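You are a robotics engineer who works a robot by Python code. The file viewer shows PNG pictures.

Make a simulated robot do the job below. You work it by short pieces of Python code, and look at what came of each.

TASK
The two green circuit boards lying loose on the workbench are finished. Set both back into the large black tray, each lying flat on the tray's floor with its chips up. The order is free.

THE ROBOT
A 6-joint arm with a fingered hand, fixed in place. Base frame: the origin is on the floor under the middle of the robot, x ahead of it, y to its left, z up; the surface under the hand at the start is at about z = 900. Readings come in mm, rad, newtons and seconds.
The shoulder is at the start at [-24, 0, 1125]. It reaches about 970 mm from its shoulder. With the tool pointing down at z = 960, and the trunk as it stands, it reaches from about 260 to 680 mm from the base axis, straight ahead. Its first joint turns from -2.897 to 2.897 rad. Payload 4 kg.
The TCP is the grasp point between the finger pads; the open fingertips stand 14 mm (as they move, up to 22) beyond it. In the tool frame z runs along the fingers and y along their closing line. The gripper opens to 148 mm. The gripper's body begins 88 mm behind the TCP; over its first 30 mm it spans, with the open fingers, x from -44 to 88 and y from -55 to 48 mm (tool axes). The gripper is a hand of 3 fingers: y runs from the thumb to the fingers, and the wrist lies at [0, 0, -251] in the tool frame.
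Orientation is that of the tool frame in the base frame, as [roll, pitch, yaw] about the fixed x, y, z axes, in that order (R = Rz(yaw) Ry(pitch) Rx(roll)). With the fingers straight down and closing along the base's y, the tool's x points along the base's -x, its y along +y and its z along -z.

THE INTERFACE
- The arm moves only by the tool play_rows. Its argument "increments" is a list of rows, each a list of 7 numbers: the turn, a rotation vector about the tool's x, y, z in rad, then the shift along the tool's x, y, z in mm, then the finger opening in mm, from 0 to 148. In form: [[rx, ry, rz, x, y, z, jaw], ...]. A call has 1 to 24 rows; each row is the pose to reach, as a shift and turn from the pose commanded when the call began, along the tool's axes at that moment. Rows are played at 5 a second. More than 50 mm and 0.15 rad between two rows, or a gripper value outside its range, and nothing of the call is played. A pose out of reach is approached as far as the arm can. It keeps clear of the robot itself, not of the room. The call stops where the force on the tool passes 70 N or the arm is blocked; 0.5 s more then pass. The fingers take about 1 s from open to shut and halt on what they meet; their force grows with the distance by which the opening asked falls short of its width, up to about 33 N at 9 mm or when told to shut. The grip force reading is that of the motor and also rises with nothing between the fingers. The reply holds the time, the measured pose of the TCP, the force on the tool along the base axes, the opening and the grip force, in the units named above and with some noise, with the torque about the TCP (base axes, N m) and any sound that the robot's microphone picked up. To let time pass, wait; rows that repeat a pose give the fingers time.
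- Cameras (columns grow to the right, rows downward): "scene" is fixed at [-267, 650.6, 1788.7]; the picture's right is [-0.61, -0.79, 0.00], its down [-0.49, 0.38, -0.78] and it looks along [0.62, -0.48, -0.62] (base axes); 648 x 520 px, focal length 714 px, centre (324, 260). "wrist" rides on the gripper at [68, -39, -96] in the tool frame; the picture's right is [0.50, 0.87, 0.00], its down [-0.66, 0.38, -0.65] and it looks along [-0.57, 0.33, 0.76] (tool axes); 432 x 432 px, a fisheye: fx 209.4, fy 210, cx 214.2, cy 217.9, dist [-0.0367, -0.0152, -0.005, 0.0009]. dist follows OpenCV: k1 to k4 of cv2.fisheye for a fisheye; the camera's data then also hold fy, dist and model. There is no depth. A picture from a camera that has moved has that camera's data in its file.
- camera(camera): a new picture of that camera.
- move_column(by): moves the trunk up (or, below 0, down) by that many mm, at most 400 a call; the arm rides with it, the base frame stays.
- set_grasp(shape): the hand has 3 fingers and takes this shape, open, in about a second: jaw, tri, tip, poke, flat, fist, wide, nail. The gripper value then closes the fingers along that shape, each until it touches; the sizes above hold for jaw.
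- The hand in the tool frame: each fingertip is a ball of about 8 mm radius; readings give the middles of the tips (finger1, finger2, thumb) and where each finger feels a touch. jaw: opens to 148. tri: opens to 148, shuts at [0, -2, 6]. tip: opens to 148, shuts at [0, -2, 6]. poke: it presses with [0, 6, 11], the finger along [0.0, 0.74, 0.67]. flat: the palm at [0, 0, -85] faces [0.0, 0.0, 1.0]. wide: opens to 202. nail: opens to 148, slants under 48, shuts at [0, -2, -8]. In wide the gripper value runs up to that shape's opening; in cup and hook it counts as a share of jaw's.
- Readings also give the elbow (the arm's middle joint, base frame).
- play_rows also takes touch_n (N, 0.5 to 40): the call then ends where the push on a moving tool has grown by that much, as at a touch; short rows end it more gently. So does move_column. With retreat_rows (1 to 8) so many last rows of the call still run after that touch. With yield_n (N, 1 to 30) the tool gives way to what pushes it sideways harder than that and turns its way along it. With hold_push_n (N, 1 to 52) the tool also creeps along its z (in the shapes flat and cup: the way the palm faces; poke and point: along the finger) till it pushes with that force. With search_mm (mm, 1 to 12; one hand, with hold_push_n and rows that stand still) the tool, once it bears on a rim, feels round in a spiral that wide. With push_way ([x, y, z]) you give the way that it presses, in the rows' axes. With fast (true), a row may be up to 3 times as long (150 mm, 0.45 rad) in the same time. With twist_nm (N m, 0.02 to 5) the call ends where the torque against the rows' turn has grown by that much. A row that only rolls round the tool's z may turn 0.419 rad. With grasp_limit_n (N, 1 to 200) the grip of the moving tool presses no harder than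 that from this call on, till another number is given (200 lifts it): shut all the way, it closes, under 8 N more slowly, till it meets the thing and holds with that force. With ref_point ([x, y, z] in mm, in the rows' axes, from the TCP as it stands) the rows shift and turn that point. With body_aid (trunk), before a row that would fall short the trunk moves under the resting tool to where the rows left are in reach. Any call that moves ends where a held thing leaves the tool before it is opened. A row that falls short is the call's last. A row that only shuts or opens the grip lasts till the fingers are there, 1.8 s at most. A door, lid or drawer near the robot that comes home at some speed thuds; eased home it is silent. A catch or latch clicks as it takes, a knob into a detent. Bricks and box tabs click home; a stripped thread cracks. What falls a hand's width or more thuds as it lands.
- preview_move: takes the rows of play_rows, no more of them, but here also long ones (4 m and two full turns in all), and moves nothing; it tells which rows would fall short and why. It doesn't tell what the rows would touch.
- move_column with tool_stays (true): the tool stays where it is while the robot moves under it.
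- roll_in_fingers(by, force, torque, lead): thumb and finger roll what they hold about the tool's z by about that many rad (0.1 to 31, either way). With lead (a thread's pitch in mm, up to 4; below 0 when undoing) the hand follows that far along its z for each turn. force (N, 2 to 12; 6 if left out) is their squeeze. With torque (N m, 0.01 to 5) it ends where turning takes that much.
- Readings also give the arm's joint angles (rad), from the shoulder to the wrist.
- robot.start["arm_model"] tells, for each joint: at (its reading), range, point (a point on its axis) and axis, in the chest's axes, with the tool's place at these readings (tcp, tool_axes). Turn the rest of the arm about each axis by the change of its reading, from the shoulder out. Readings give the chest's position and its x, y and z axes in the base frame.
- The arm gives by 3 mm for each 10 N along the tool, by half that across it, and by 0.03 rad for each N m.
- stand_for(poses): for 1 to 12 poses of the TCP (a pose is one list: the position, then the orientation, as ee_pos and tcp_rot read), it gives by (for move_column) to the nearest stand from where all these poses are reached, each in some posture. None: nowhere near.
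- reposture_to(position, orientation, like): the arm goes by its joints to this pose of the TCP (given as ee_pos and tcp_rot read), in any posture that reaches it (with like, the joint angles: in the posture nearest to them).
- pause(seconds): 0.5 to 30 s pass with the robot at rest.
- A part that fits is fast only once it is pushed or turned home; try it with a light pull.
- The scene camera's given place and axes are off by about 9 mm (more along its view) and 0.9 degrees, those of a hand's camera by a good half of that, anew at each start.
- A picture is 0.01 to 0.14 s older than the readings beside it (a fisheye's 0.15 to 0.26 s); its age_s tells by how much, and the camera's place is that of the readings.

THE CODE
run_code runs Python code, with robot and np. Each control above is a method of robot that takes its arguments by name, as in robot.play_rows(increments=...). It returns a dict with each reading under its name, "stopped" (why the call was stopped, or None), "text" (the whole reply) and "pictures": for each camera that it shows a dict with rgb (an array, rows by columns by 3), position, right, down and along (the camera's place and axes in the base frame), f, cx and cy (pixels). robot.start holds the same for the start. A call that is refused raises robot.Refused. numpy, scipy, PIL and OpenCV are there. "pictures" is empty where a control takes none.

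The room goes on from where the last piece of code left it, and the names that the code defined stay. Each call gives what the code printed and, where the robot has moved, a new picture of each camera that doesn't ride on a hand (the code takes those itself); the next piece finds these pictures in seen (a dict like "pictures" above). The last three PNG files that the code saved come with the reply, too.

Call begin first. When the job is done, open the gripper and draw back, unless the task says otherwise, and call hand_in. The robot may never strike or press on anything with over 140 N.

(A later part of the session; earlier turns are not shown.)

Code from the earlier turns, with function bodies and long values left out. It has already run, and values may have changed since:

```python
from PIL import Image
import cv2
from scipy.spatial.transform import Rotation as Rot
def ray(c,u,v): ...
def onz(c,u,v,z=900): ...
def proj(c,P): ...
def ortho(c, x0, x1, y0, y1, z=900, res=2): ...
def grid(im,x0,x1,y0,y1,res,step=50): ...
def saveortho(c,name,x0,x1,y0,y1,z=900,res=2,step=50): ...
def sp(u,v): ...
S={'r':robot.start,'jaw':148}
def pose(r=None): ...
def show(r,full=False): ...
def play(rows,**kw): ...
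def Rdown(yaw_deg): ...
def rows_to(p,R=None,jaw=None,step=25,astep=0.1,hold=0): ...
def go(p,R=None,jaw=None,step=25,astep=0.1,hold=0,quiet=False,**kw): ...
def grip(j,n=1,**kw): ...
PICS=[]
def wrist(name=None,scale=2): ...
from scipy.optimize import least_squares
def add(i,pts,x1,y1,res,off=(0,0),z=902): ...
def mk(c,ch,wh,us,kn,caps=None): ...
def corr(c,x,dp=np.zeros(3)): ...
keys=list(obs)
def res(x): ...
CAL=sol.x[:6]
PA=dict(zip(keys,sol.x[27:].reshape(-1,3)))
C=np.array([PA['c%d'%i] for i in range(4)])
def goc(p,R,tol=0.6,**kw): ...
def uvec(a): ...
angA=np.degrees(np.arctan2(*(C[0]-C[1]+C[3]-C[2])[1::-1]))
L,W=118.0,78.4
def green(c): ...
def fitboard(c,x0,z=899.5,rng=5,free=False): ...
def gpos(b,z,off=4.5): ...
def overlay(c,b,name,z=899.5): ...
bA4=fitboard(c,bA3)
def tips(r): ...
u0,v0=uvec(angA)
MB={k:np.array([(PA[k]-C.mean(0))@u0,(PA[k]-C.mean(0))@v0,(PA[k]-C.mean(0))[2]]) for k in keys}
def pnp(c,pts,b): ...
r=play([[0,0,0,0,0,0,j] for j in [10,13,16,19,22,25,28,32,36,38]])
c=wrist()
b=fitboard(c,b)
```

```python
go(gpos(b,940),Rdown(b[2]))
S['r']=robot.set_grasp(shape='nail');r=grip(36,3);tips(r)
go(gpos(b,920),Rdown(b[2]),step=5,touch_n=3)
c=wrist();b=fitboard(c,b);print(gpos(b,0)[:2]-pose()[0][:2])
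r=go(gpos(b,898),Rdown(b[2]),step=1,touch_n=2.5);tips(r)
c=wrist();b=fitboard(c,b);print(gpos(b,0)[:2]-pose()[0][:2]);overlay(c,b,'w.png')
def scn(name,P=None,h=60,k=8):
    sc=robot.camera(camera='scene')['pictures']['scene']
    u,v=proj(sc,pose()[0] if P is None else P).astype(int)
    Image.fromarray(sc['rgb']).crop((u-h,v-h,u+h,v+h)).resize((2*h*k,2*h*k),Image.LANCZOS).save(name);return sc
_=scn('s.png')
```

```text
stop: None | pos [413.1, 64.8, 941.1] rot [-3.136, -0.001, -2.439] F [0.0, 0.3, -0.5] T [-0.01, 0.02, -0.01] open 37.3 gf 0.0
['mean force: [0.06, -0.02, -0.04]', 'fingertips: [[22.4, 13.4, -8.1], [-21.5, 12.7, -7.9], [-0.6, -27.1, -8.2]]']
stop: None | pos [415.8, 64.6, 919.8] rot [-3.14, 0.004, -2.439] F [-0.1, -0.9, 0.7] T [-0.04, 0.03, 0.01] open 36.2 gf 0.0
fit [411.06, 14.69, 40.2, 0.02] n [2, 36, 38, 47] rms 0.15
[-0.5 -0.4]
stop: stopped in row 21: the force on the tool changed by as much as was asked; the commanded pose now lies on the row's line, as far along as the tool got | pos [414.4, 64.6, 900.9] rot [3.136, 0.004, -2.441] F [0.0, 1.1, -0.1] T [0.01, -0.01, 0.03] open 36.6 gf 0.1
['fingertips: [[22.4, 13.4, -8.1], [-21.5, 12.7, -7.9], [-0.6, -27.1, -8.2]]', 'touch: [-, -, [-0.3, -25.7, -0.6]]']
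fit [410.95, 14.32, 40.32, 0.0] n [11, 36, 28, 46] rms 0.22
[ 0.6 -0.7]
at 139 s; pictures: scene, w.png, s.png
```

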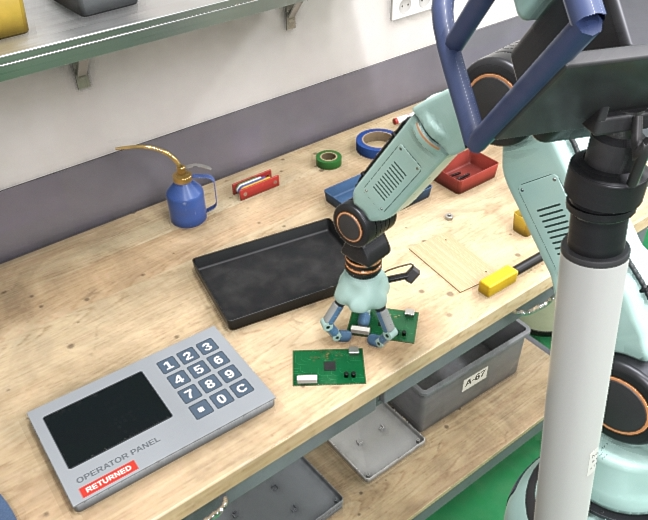

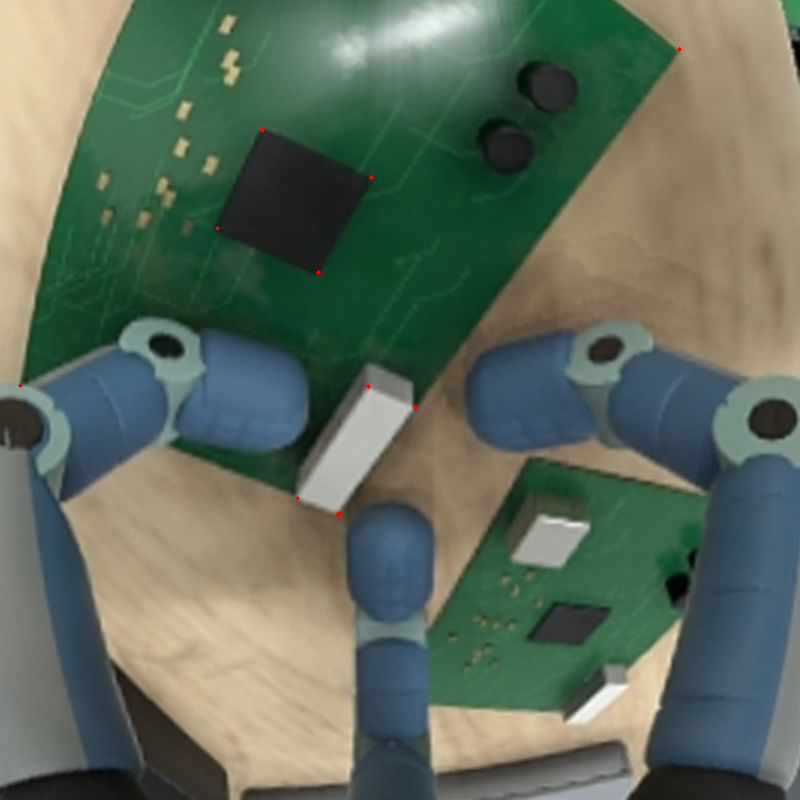

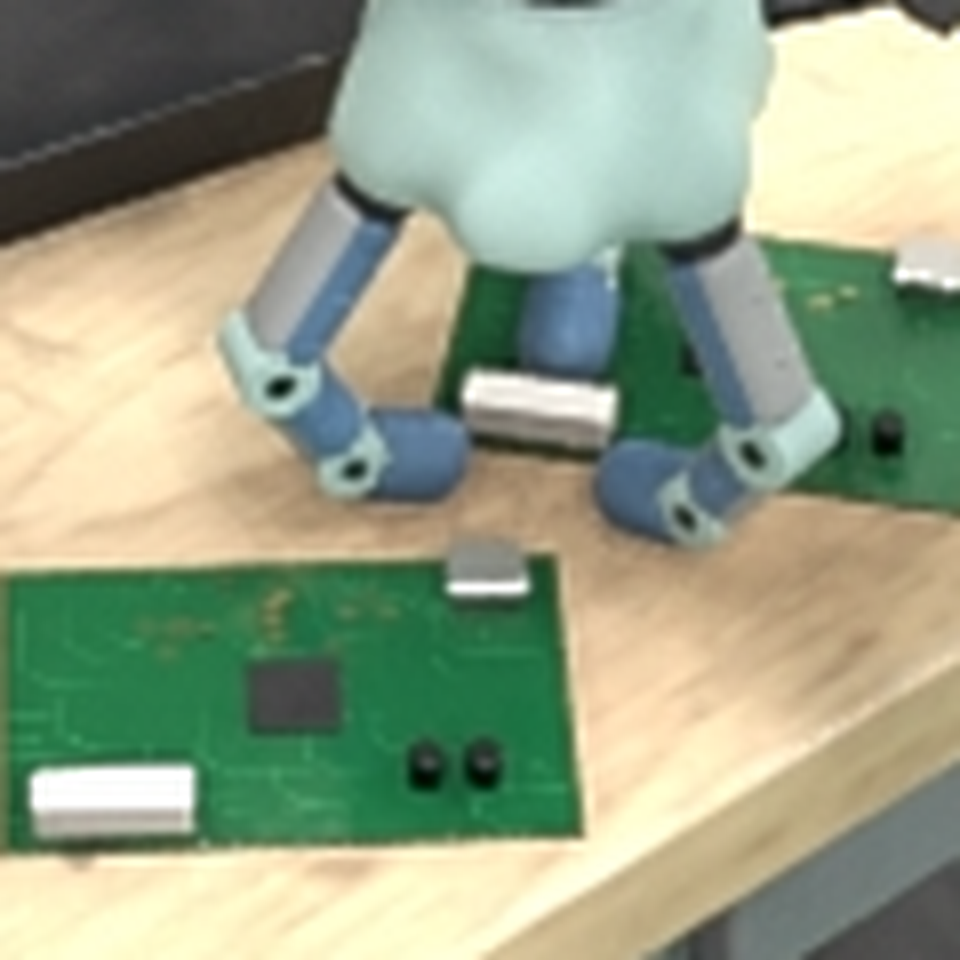

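```python
r=play([[0,0,0,0,0,0,0]]*8,grasp_limit_n=7,hold_push_n=3);print(r['text'])
c=wrist();b=fitboard(c,b);overlay(c,b,'w.png');_=scn('s.png')
```

```text
time_s: 142.0
ee_pos: [414.8, 65.0, 900.5]
tcp_rot: [3.136, 0.004, -2.441]
force: [-0.9, -0.2, 2.8]
mean force: [0.06, 0.18, 2.58]
torque: [-0.02, 0.0, 0.02]
opening: 10.8
gripper_force: 7.2
shape: nail
fingertips: [[4.7, 5.1, -9.2], [-8.0, 4.4, -11.1], [0.4, -17.8, -8.4]]
touch: [-, -, [-0.2, -12.8, -7.1]]
joint angles: [-0.145, 0.421, 0.0, 2.035, -0.023, 0.555, -2.11]
elbow: [201.7, 24.4, 1422.5]
joints allow a turn about the tool's z of: [5.061, -0.873]
trunk travel left (down, up): [-275.0, 42.0]
chest position: [-54.9, 0.8, 1129.7]
chest axes: [[0.9912, 0.0, -0.1321], [0.0, 1.0, 0.0], [0.1321, 0.0, 0.9912]]
fit [410.54, 14.81, 39.29, -0.07] n [5, 36, 34, 47] rms 0.2
at 143 s; pictures: scene, w.png, s.png
```

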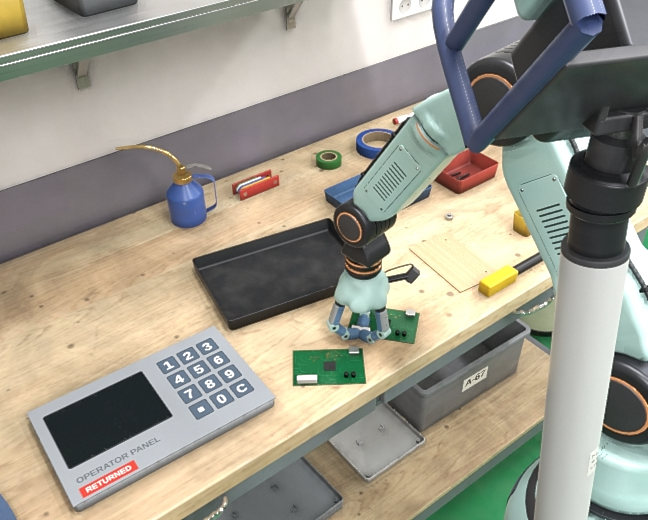

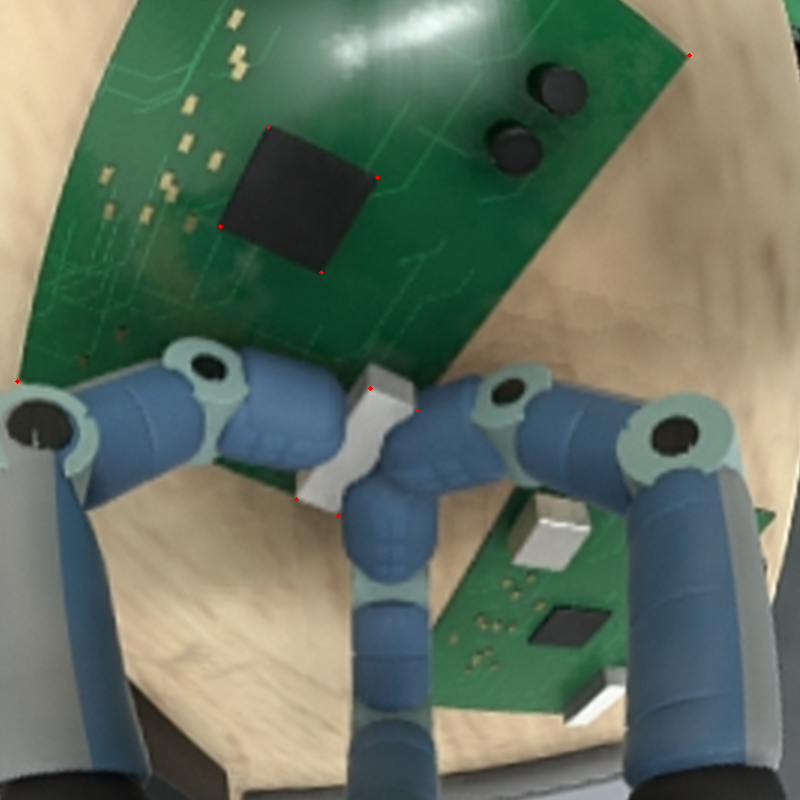

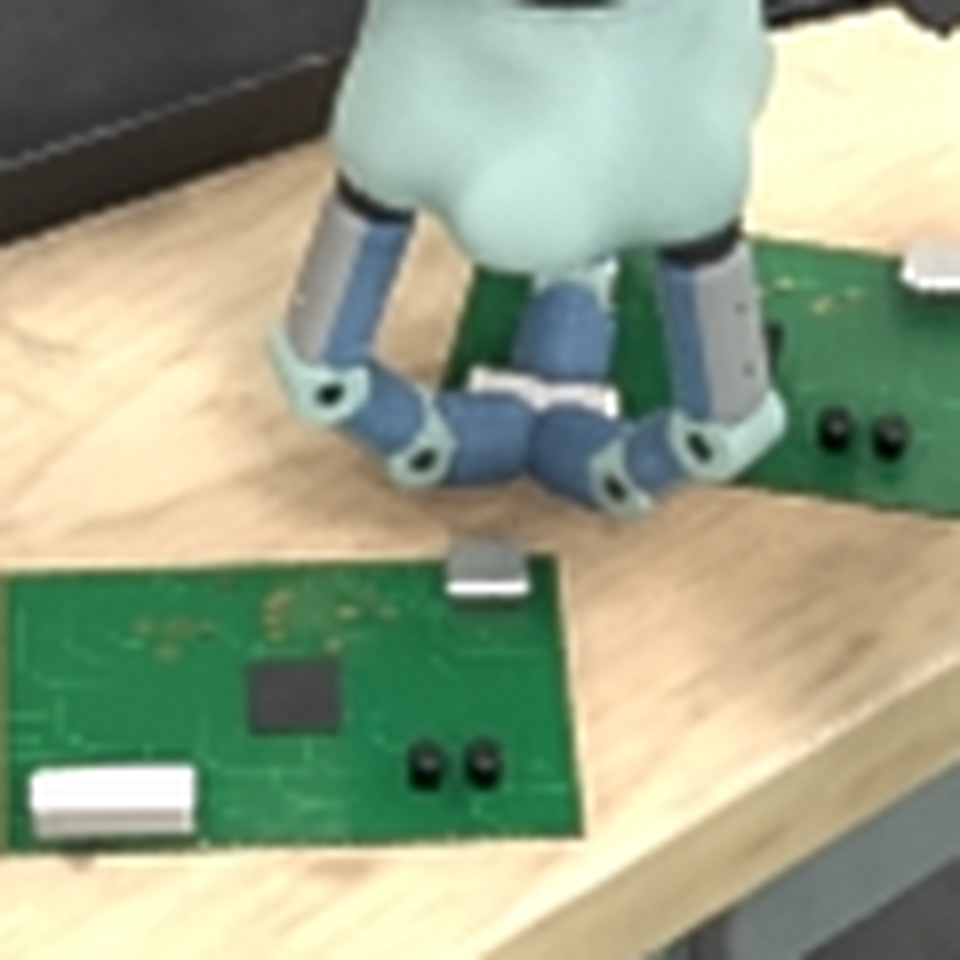

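```python
r=play([[0,0,0,0,0,-z,0] for z in [1,2,4,6,8,10,12,12,12]]);show(r);tips(r)
c=wrist();overlay(c,b,'w.png',z=899.5+11);_=scn('s.png')
r=robot.pause(seconds=1);S['r']=r;tips(r)
```

```text
stop: None | pos [413.7, 64.5, 912.0] rot [3.137, -0.004, -2.44] F [0.5, -0.3, 0.1] T [0.04, 0.05, 0.02] open 10.4 gf 6.5
['mean force: [0.2, -0.38, -0.19]', 'fingertips: [[4.7, 5.1, -9.2], [-8.0, 4.4, -11.1], [0.0, -16.8, -9.0]]', 'touch: [-, -, [0.1, -11.9, -8.6]]']
['mean force: [-0.29, 0.0, -0.09]', 'fingertips: [[4.7, 5.1, -9.2], [-8.0, 4.4, -11.1], [0.0, -16.8, -9.0]]', 'touch: [-, -, [0.0, -12.5, -8.1]]']
at 146 s; pictures: scene, w.png, s.png
```

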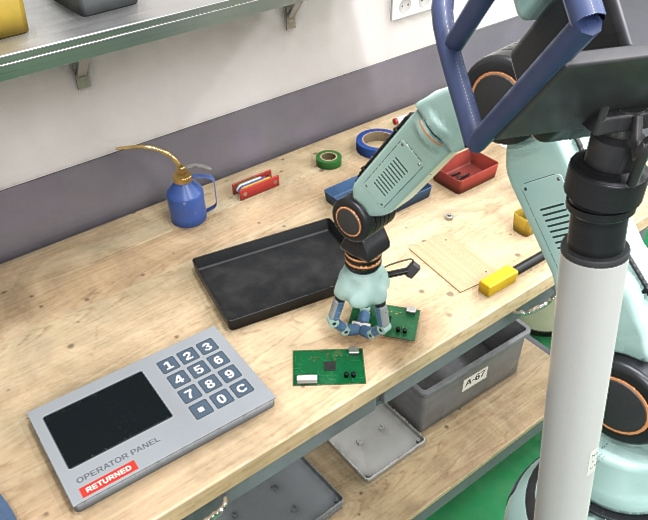

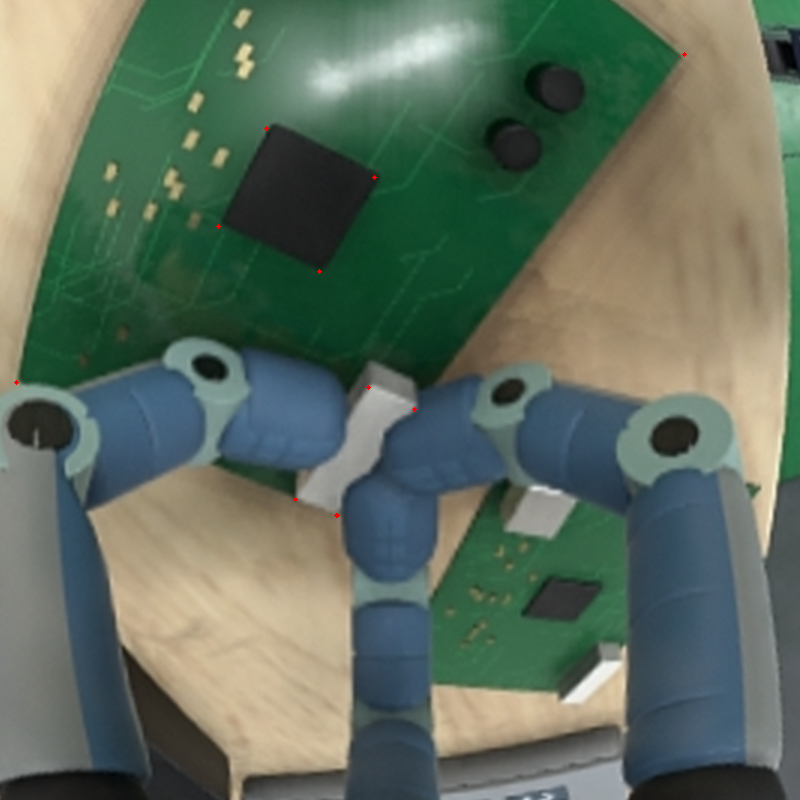

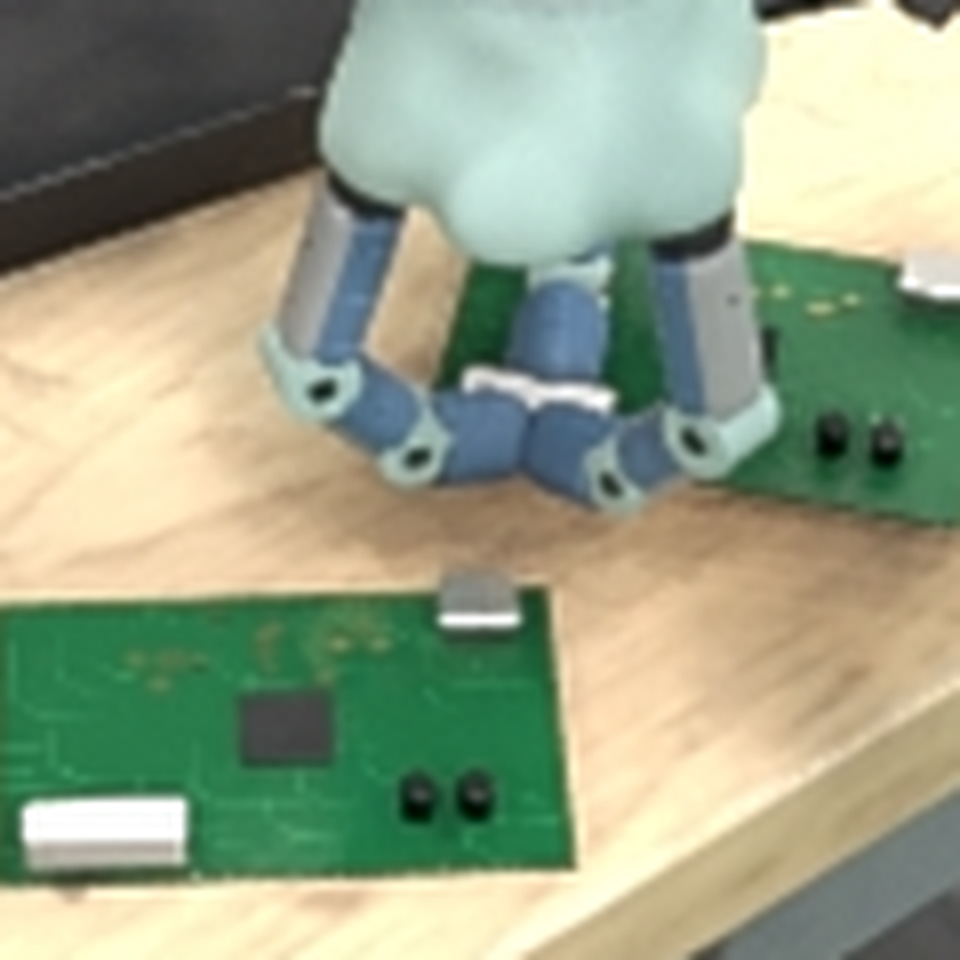

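```python
cg=c
robot.pause(seconds=5)
c=wrist()
def shift(c1,c2,box):
    x0,y0,x1,y1=box
    a=cv2.cvtColor(c1['rgb'],cv2.COLOR_RGB2GRAY)[y0:y1,x0:x1].astype(np.float32);b_=cv2.cvtColor(c2['rgb'],cv2.COLOR_RGB2GRAY)[y0:y1,x0:x1].astype(np.float32)
    M=np.eye(2,3,dtype=np.float32)
    cc_,M=cv2.findTransformECC(a,b_,M,cv2.MOTION_TRANSLATION,(3,100,1e-5),None,3);return np.round(M[:,2],2).tolist(),round(cc_,2)
BOXES=[(150,100,215,162),(238,82,285,128)]
print([shift(cg,c,bx) for bx in BOXES])
# tray from earlier wrist pictures
ims=[grid(ortho(corr(PICS[6],CAL),480,780,-110,280,z,2.5),480,780,-110,280,2.5,20) for z in (898,)]
Image.fromarray(np.clip((ims[0]/255.)**0.6*255,0,255).astype(np.uint8)).save('o.png')
Image.fromarray(c['rgb']).resize((864,864),Image.LANCZOS).save('w.png')
for tgt in [(655,0,902),(665,110,902)]:
    print(robot.preview_move(increments=[[float(t) for t in rows_to(tgt,Rdown(-10),0)[-1]]])['text'])
```

```text
[([0.019999999552965164, -0.019999999552965164], 1.0), ([-0.0, -0.019999999552965164], 1.0)]
every row is in reach
fingertips at the last pose, as now bent (base frame): [[651.0, 5.0, 911.0], [664.0, 3.0, 912.0], [652.0, -18.0, 911.0]]
every row is in reach
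fingertips at the last pose, as now bent (base frame): [[661.0, 115.0, 911.0], [674.0, 113.0, 912.0], [662.0, 92.0, 911.0]]
at 151 s; pictures: scene, o.png, w.png
```

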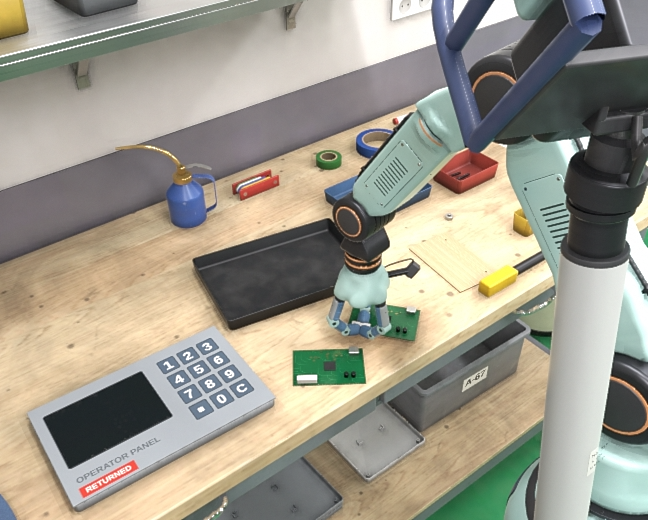

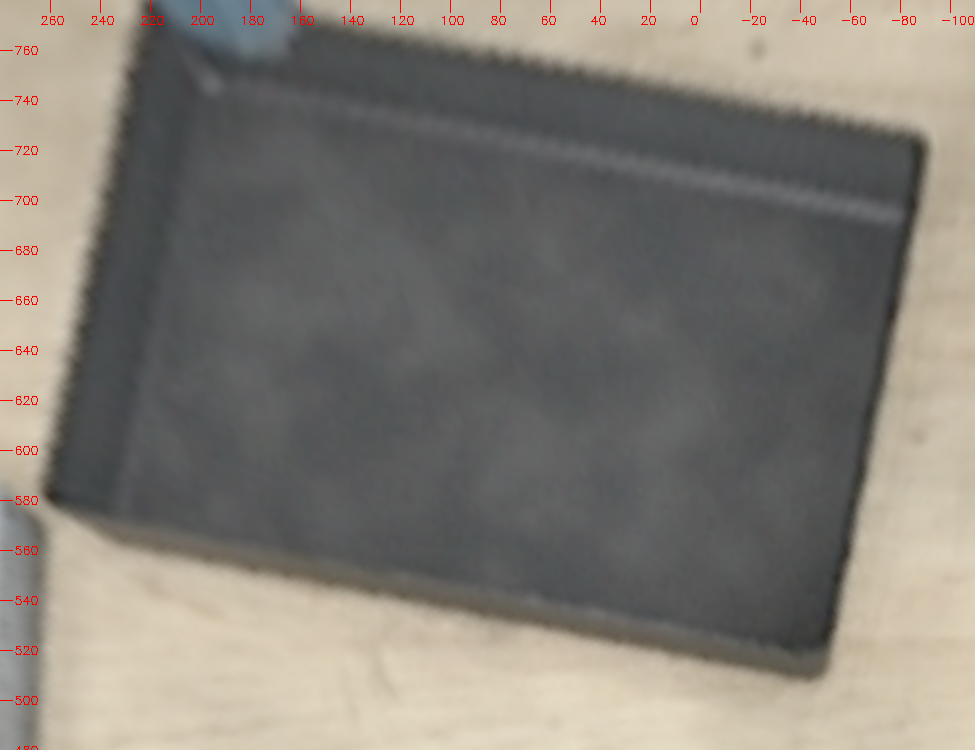

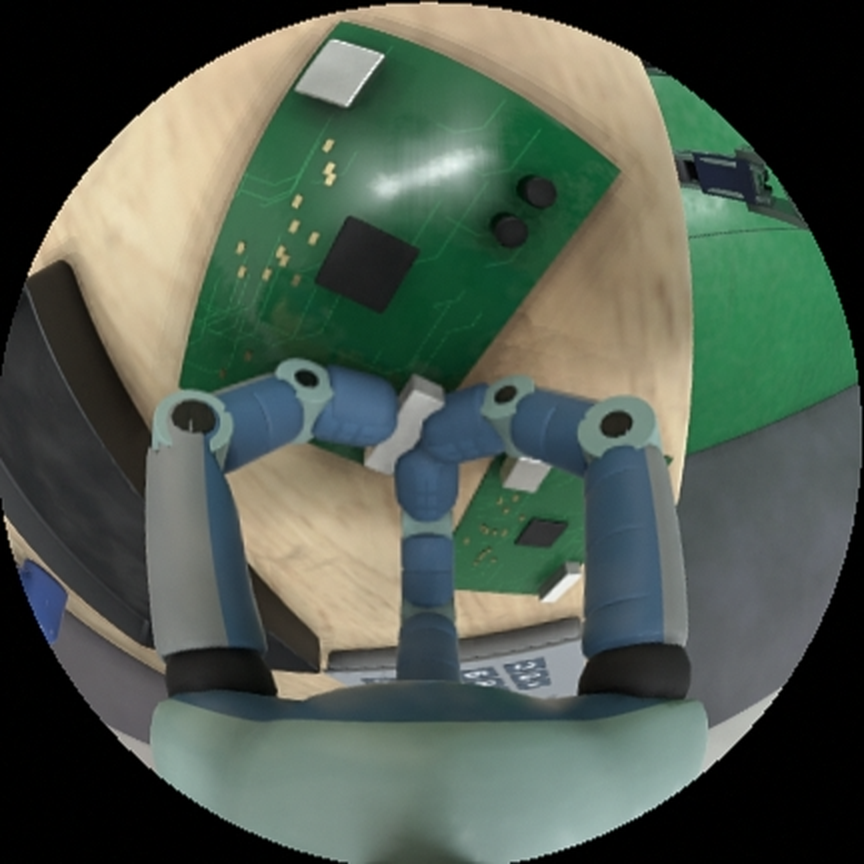

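```python
def smooth(p,R,jaw=None,vmax=14,amax=0.06,**kw):
    p0,R0=pose();jaw=S['jaw'] if jaw is None else jaw
    d=R0.T@(np.array(p,float)-p0);rv=Rot.from_matrix(R0.T@R).as_rotvec()
    n=int(min(24,max(4,np.ceil(1.57*np.linalg.norm(d)/vmax),np.ceil(1.57*np.linalg.norm(rv)/amax))))
    f=(1-np.cos(np.pi*np.arange(1,n+1)/n))/2
    r=play([list(rv*t)+list(d*t)+[jaw] for t in f],**kw);show(r);return r
TC=np.array([627,74.5,0]);TA=-10.9;ta,tb=uvec(TA)
p,R=pose()
r=smooth([p[0],p[1],952],R,vmax=8)
c=wrist();print([shift(cg,c,bx) for bx in BOXES])
cA=TC-14*ta-62*tb
tA=gpos([cA[0],cA[1],TA],952);print(tA)
if not r['stopped'] and max(abs(t) for t in shift(cg,c,BOXES[0])[0])<1.5:
    r=smooth(tA,Rdown(TA+1),vmax=16)
    c=wrist('w.png');print([shift(cg,c,bx) for bx in BOXES]);tips(r)
```

```text
stop: None | pos [414.1, 64.1, 951.1] rot [3.137, -0.004, -2.44] F [-0.3, -0.2, -0.1] T [0.02, -0.03, 0.01] open 10.4 gf 7.2
[([0.07999999821186066, 0.05000000074505806], 1.0), ([0.07000000029802322, 0.029999999329447746], 0.99)]
[642.7  44.1 952. ]
stop: None | pos [640.8, 43.3, 952.4] rot [3.14, 0.003, 2.968] F [0.0, -0.4, -0.9] T [0.0, -0.01, -0.03] open 10.4 gf 7.1
[([0.5600000023841858, -1.0099999904632568], 0.86), ([-1.149999976158142, -0.18000000715255737], 0.85)]
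['fingertips: [[4.7, 5.1, -9.2], [-8.0, 4.4, -11.1], [0.0, -16.8, -9.0]]', 'touch: [-, -, [0.1, -12.7, -8.0]]']
at 159 s; pictures: scene, w.png
```

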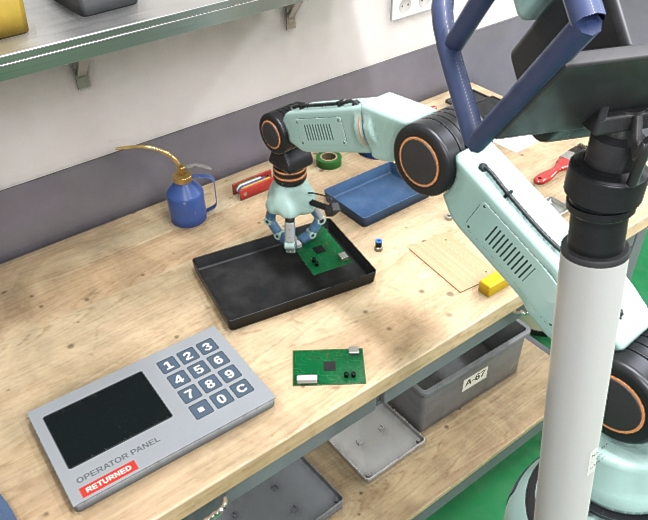

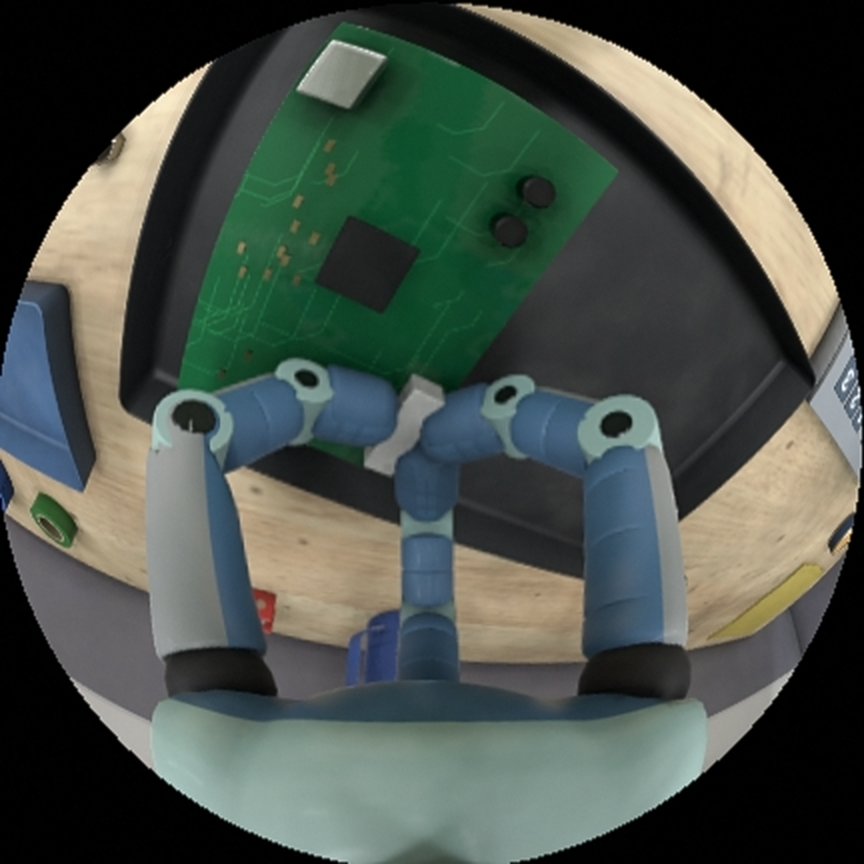

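```python
def foot(b):
    u,v=uvec(b[2]);o=np.array([b[0],b[1],0]);return np.array([o+u*L/2*i+v*W/2*j for i,j in [(1,-1),(-1,-1),(-1,1),(1,1)]])
def trayview(c,z,polys,res=2.5):
    im=ortho(corr(c,CAL),480,780,-110,280,z,res);im=np.clip((im/255.)**0.55*255,0,255).astype(np.uint8)
    im=grid(im,480,780,-110,280,res,20)
    for P in polys: cv2.polylines(im,[np.array([[(280-q[1])*res,(780-q[0])*res] for q in P]).round().astype(np.int32)],True,(255,255,0),1)
    return im
TP=[TC+ta*93*i+tb*143*j for i,j in [(1,-1),(-1,-1),(-1,1),(1,1)]]
Image.fromarray(np.vstack([trayview(c,z,[foot([cA[0],cA[1],TA]),TP]) for z in (901,925)])).save('o.png')
```

```text
at 159 s; pictures: o.png
```

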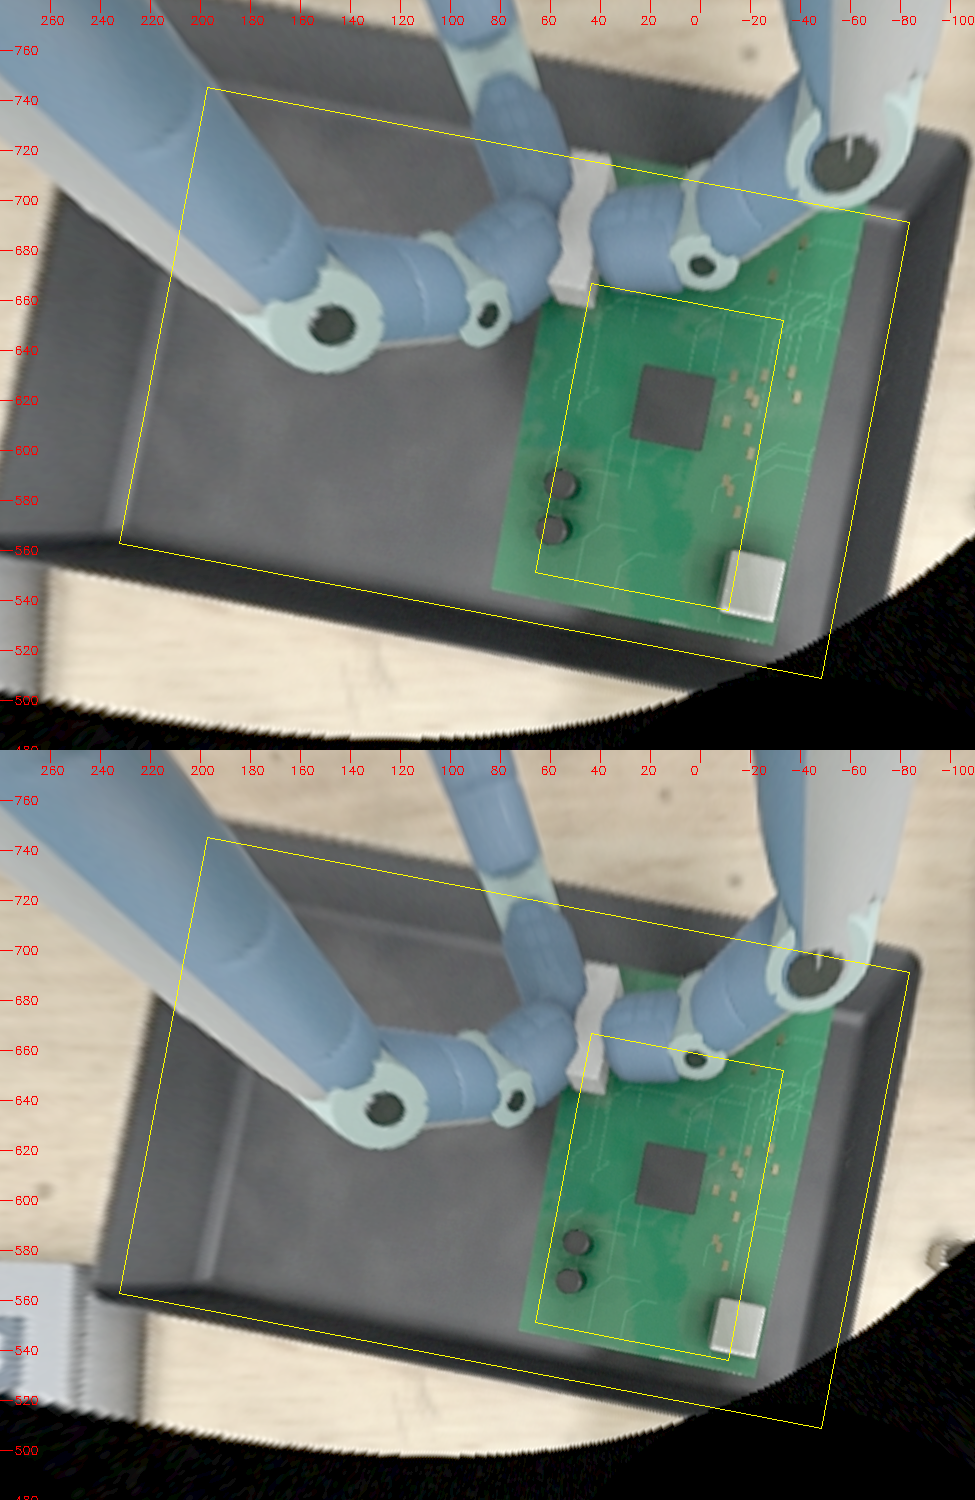

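```python
r=smooth([tA[0],tA[1],915],Rdown(TA+1),vmax=6,touch_n=3)
c=wrist();print([shift(cg,c,bx) for bx in BOXES])
if not r['stopped']:
    r=go([tA[0],tA[1],899],Rdown(TA+1),step=0.8,touch_n=2.5);tips(r)
r=robot.pause(seconds=1);S['r']=r;tips(r)
c=wrist('w.png');print([shift(cg,c,bx) for bx in BOXES]);_=scn('s.png')
```

```text
stop: None | pos [643.1, 44.7, 915.8] rot [3.14, 0.003, 2.968] F [1.1, -0.1, 0.2] T [0.01, -0.02, 0.0] open 10.4 gf 6.8
[([0.49000000953674316, -1.0800000429153442], 0.83), ([-0.9800000190734863, -0.23999999463558197], 0.85)]
stop: stopped in row 18: the force on the tool changed by as much as was asked; the commanded pose now lies on the row's line, as far along as the tool got | pos [645.1, 43.3, 903.6] rot [3.14, 0.003, 2.968] F [-0.1, -1.3, 0.5] T [-0.02, 0.0, 0.0] open 10.3 gf 7.1
['fingertips: [[4.7, 5.1, -9.2], [-8.0, 4.4, -11.1], [0.0, -16.8, -9.0]]', 'touch: [-, -, [0.4, -12.9, -7.7]]']
['mean force: [0.08, -0.39, 0.63]', 'fingertips: [[4.7, 5.1, -9.2], [-8.0, 4.4, -11.1], [0.0, -16.8, -9.0]]', 'touch: [-, -, [-0.1, -12.6, -7.9]]']
[([-0.07000000029802322, -0.5199999809265137], 0.87), ([0.8500000238418579, 1.0299999713897705], 0.89)]
at 168 s; pictures: scene, w.png, s.png
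```

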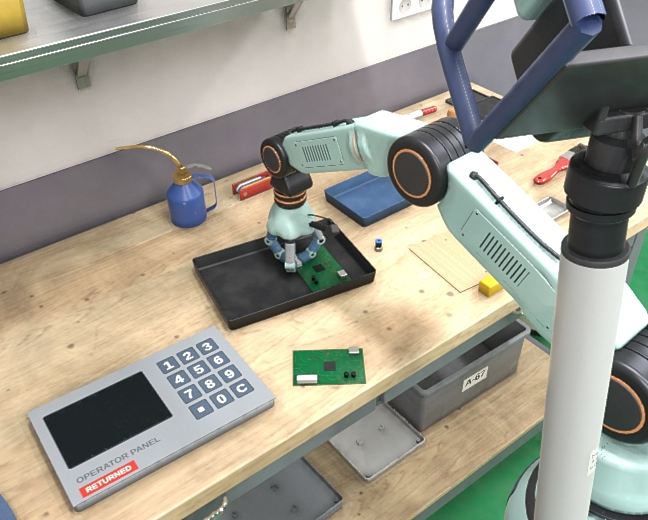

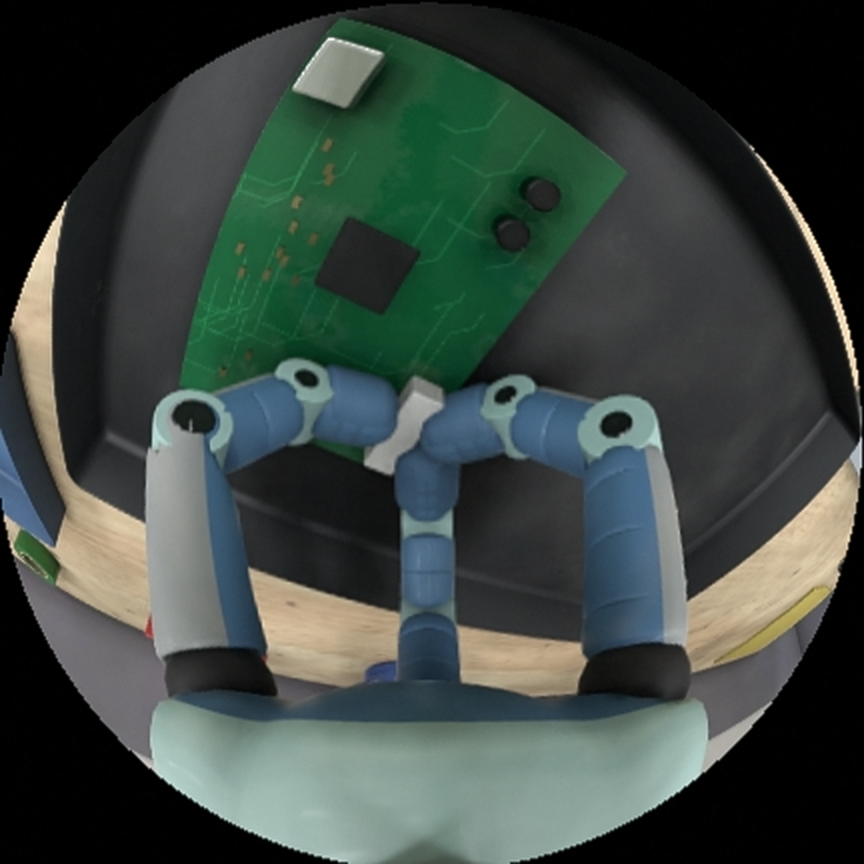

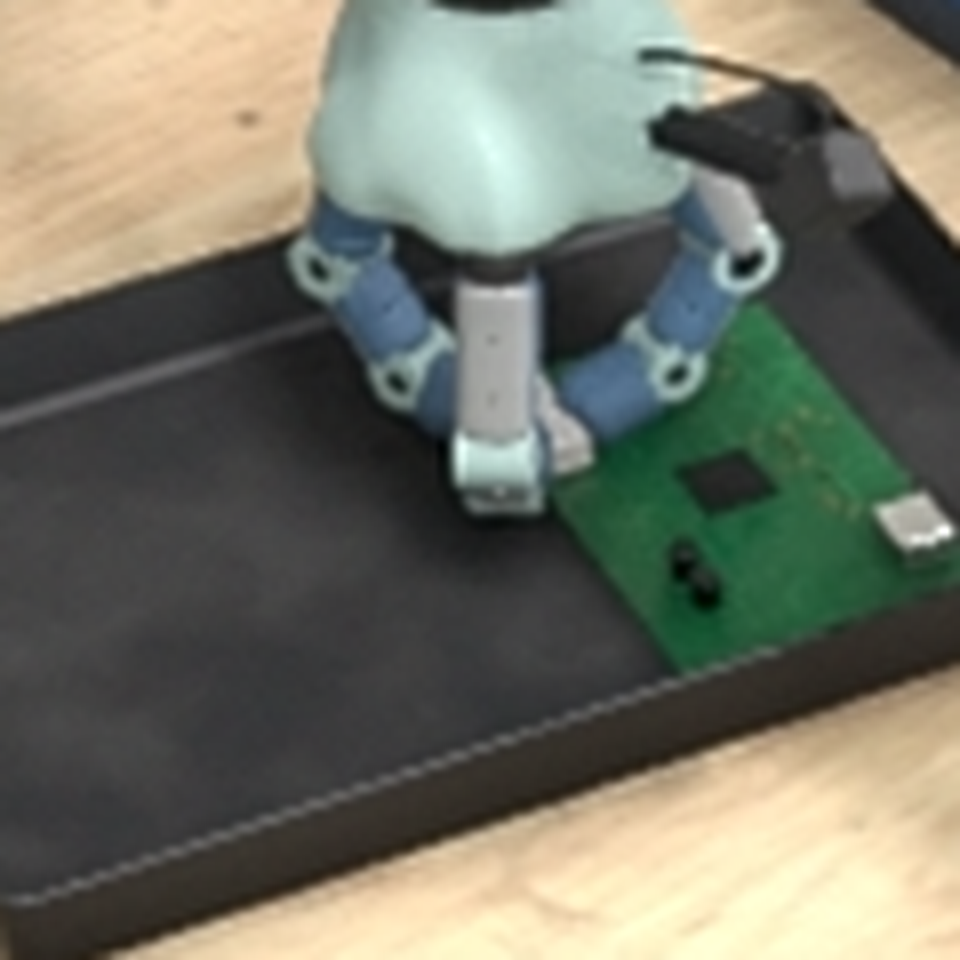

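```python
r=play([[0,0,0,0,0,z,j] for z,j in [(0,8),(0,12),(0,15),(0,18),(-0.3,22),(-0.6,26),(-1,30),(-1,30)]]);show(r);tips(r)
p,R=pose()
r=play([[0,0,0,0,0,-z,30] for z in [1,2,4,7,11,16,24,34,46,60,72,80]]);show(r);tips(r)
c=wrist('w.png');fA=fitboard(c,[cA[0]+2,cA[1],TA],z=902.5)
```

```text
stop: None | pos [643.8, 44.5, 905.7] rot [-3.141, 0.003, 2.968] F [-0.3, 0.1, -0.7] T [0.01, 0.01, 0.01] open 32.1 gf 0.1
['fingertips: [[20.5, 11.2, -7.8], [-18.3, 11.1, -8.4], [-0.2, -27.6, -7.9]]']
stop: None | pos [643.7, 44.3, 984.5] rot [3.14, 0.004, 2.968] F [-0.2, -0.2, -0.6] T [-0.01, 0.01, 0.03] open 29.9 gf 0.0
['fingertips: [[20.5, 11.2, -7.8], [-18.3, 11.1, -8.4], [0.2, -23.1, -8.4]]']
fit [603.08, 13.75, -11.27, 0.79] n [31, 31, 38, 47] rms 0.19
at 174 s; pictures: scene, w.png
```

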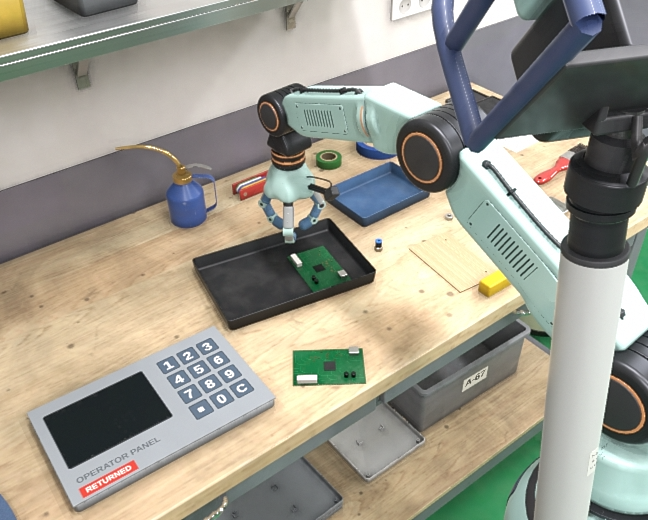

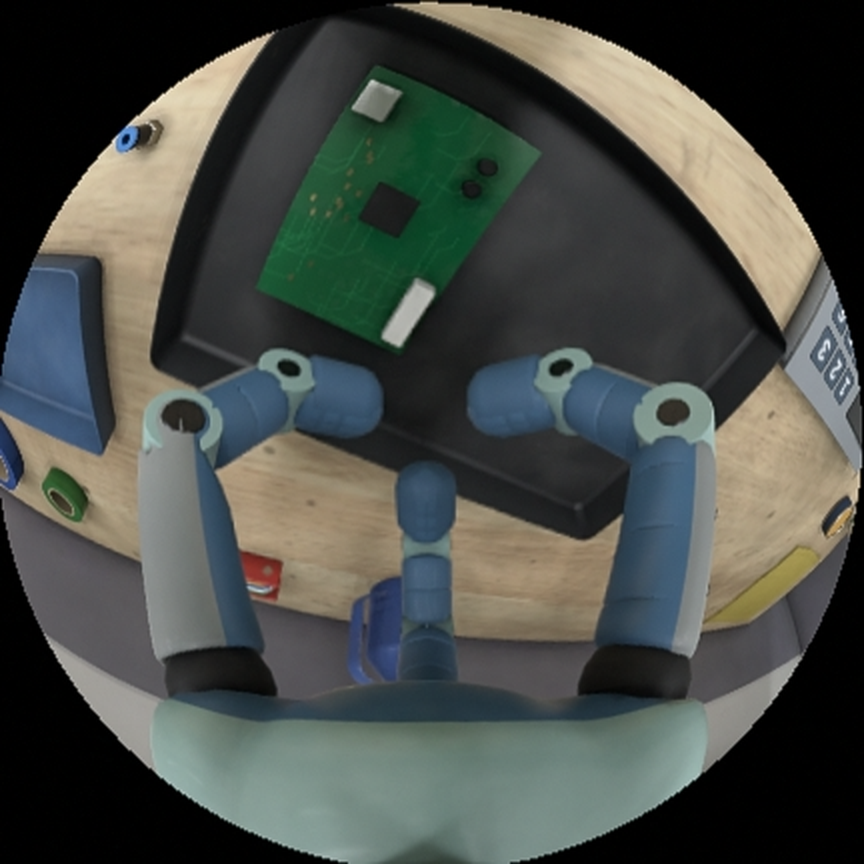

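```python
bB=np.array([390,149,55.3])
r=smooth(gpos(bB,985),Rdown(55.3),vmax=30,amax=0.12)
cb1=wrist();bB=fitboard(cb1,bB)
r=go(gpos(bB,950),Rdown(bB[2]))
cb2=wrist('w.png');bB=fitboard(cb2,bB);overlay(cb2,bB,'w2.png')
Image.fromarray(np.hstack([grid(ortho(corr(q,CAL),310,490,150,330,898,4),310,490,150,330,4,20) for q in (cb1,cb2)])).save('o.png')
# knuckle places of the thumb in nail shape, opening 36 (earlier picture)
ct=dict(c);p,R=c['pose'];ct=corr(c,CAL)
for nm,(uu,vv) in dict(DIP=(165,346),PIP=(15,422)).items():
    d=R.T@ray(ct,(uu+250.5)/3-.5,(vv+200.5)/3-.5);o=R.T@(ct['position']-p)
    print(nm,o+d*(8.5-o[0])/d[0])
```

```text
stop: None | pos [382.2, 199.0, 989.0] rot [3.14, -0.003, -2.181] F [1.0, -0.6, -0.4] T [0.03, -0.01, -0.04] open 29.9 gf 0.2
fit [388.44, 154.34, 53.89, 0.05] n [32, 13, 38, 43] rms 0.25
stop: None | pos [379.6, 202.5, 948.8] rot [3.137, -0.007, -2.194] F [0.2, -0.4, -0.8] T [0.02, 0.0, 0.03] open 29.7 gf 0.1
fit [388.61, 155.84, 53.95, 0.44] n [8, 27, 38, 47] rms 0.16
DIP [  8.5 -46.2 -13.6]
PIP [  8.5 -60.3 -42.3]
at 179 s; pictures: scene, w.png, w2.png, o.png
```

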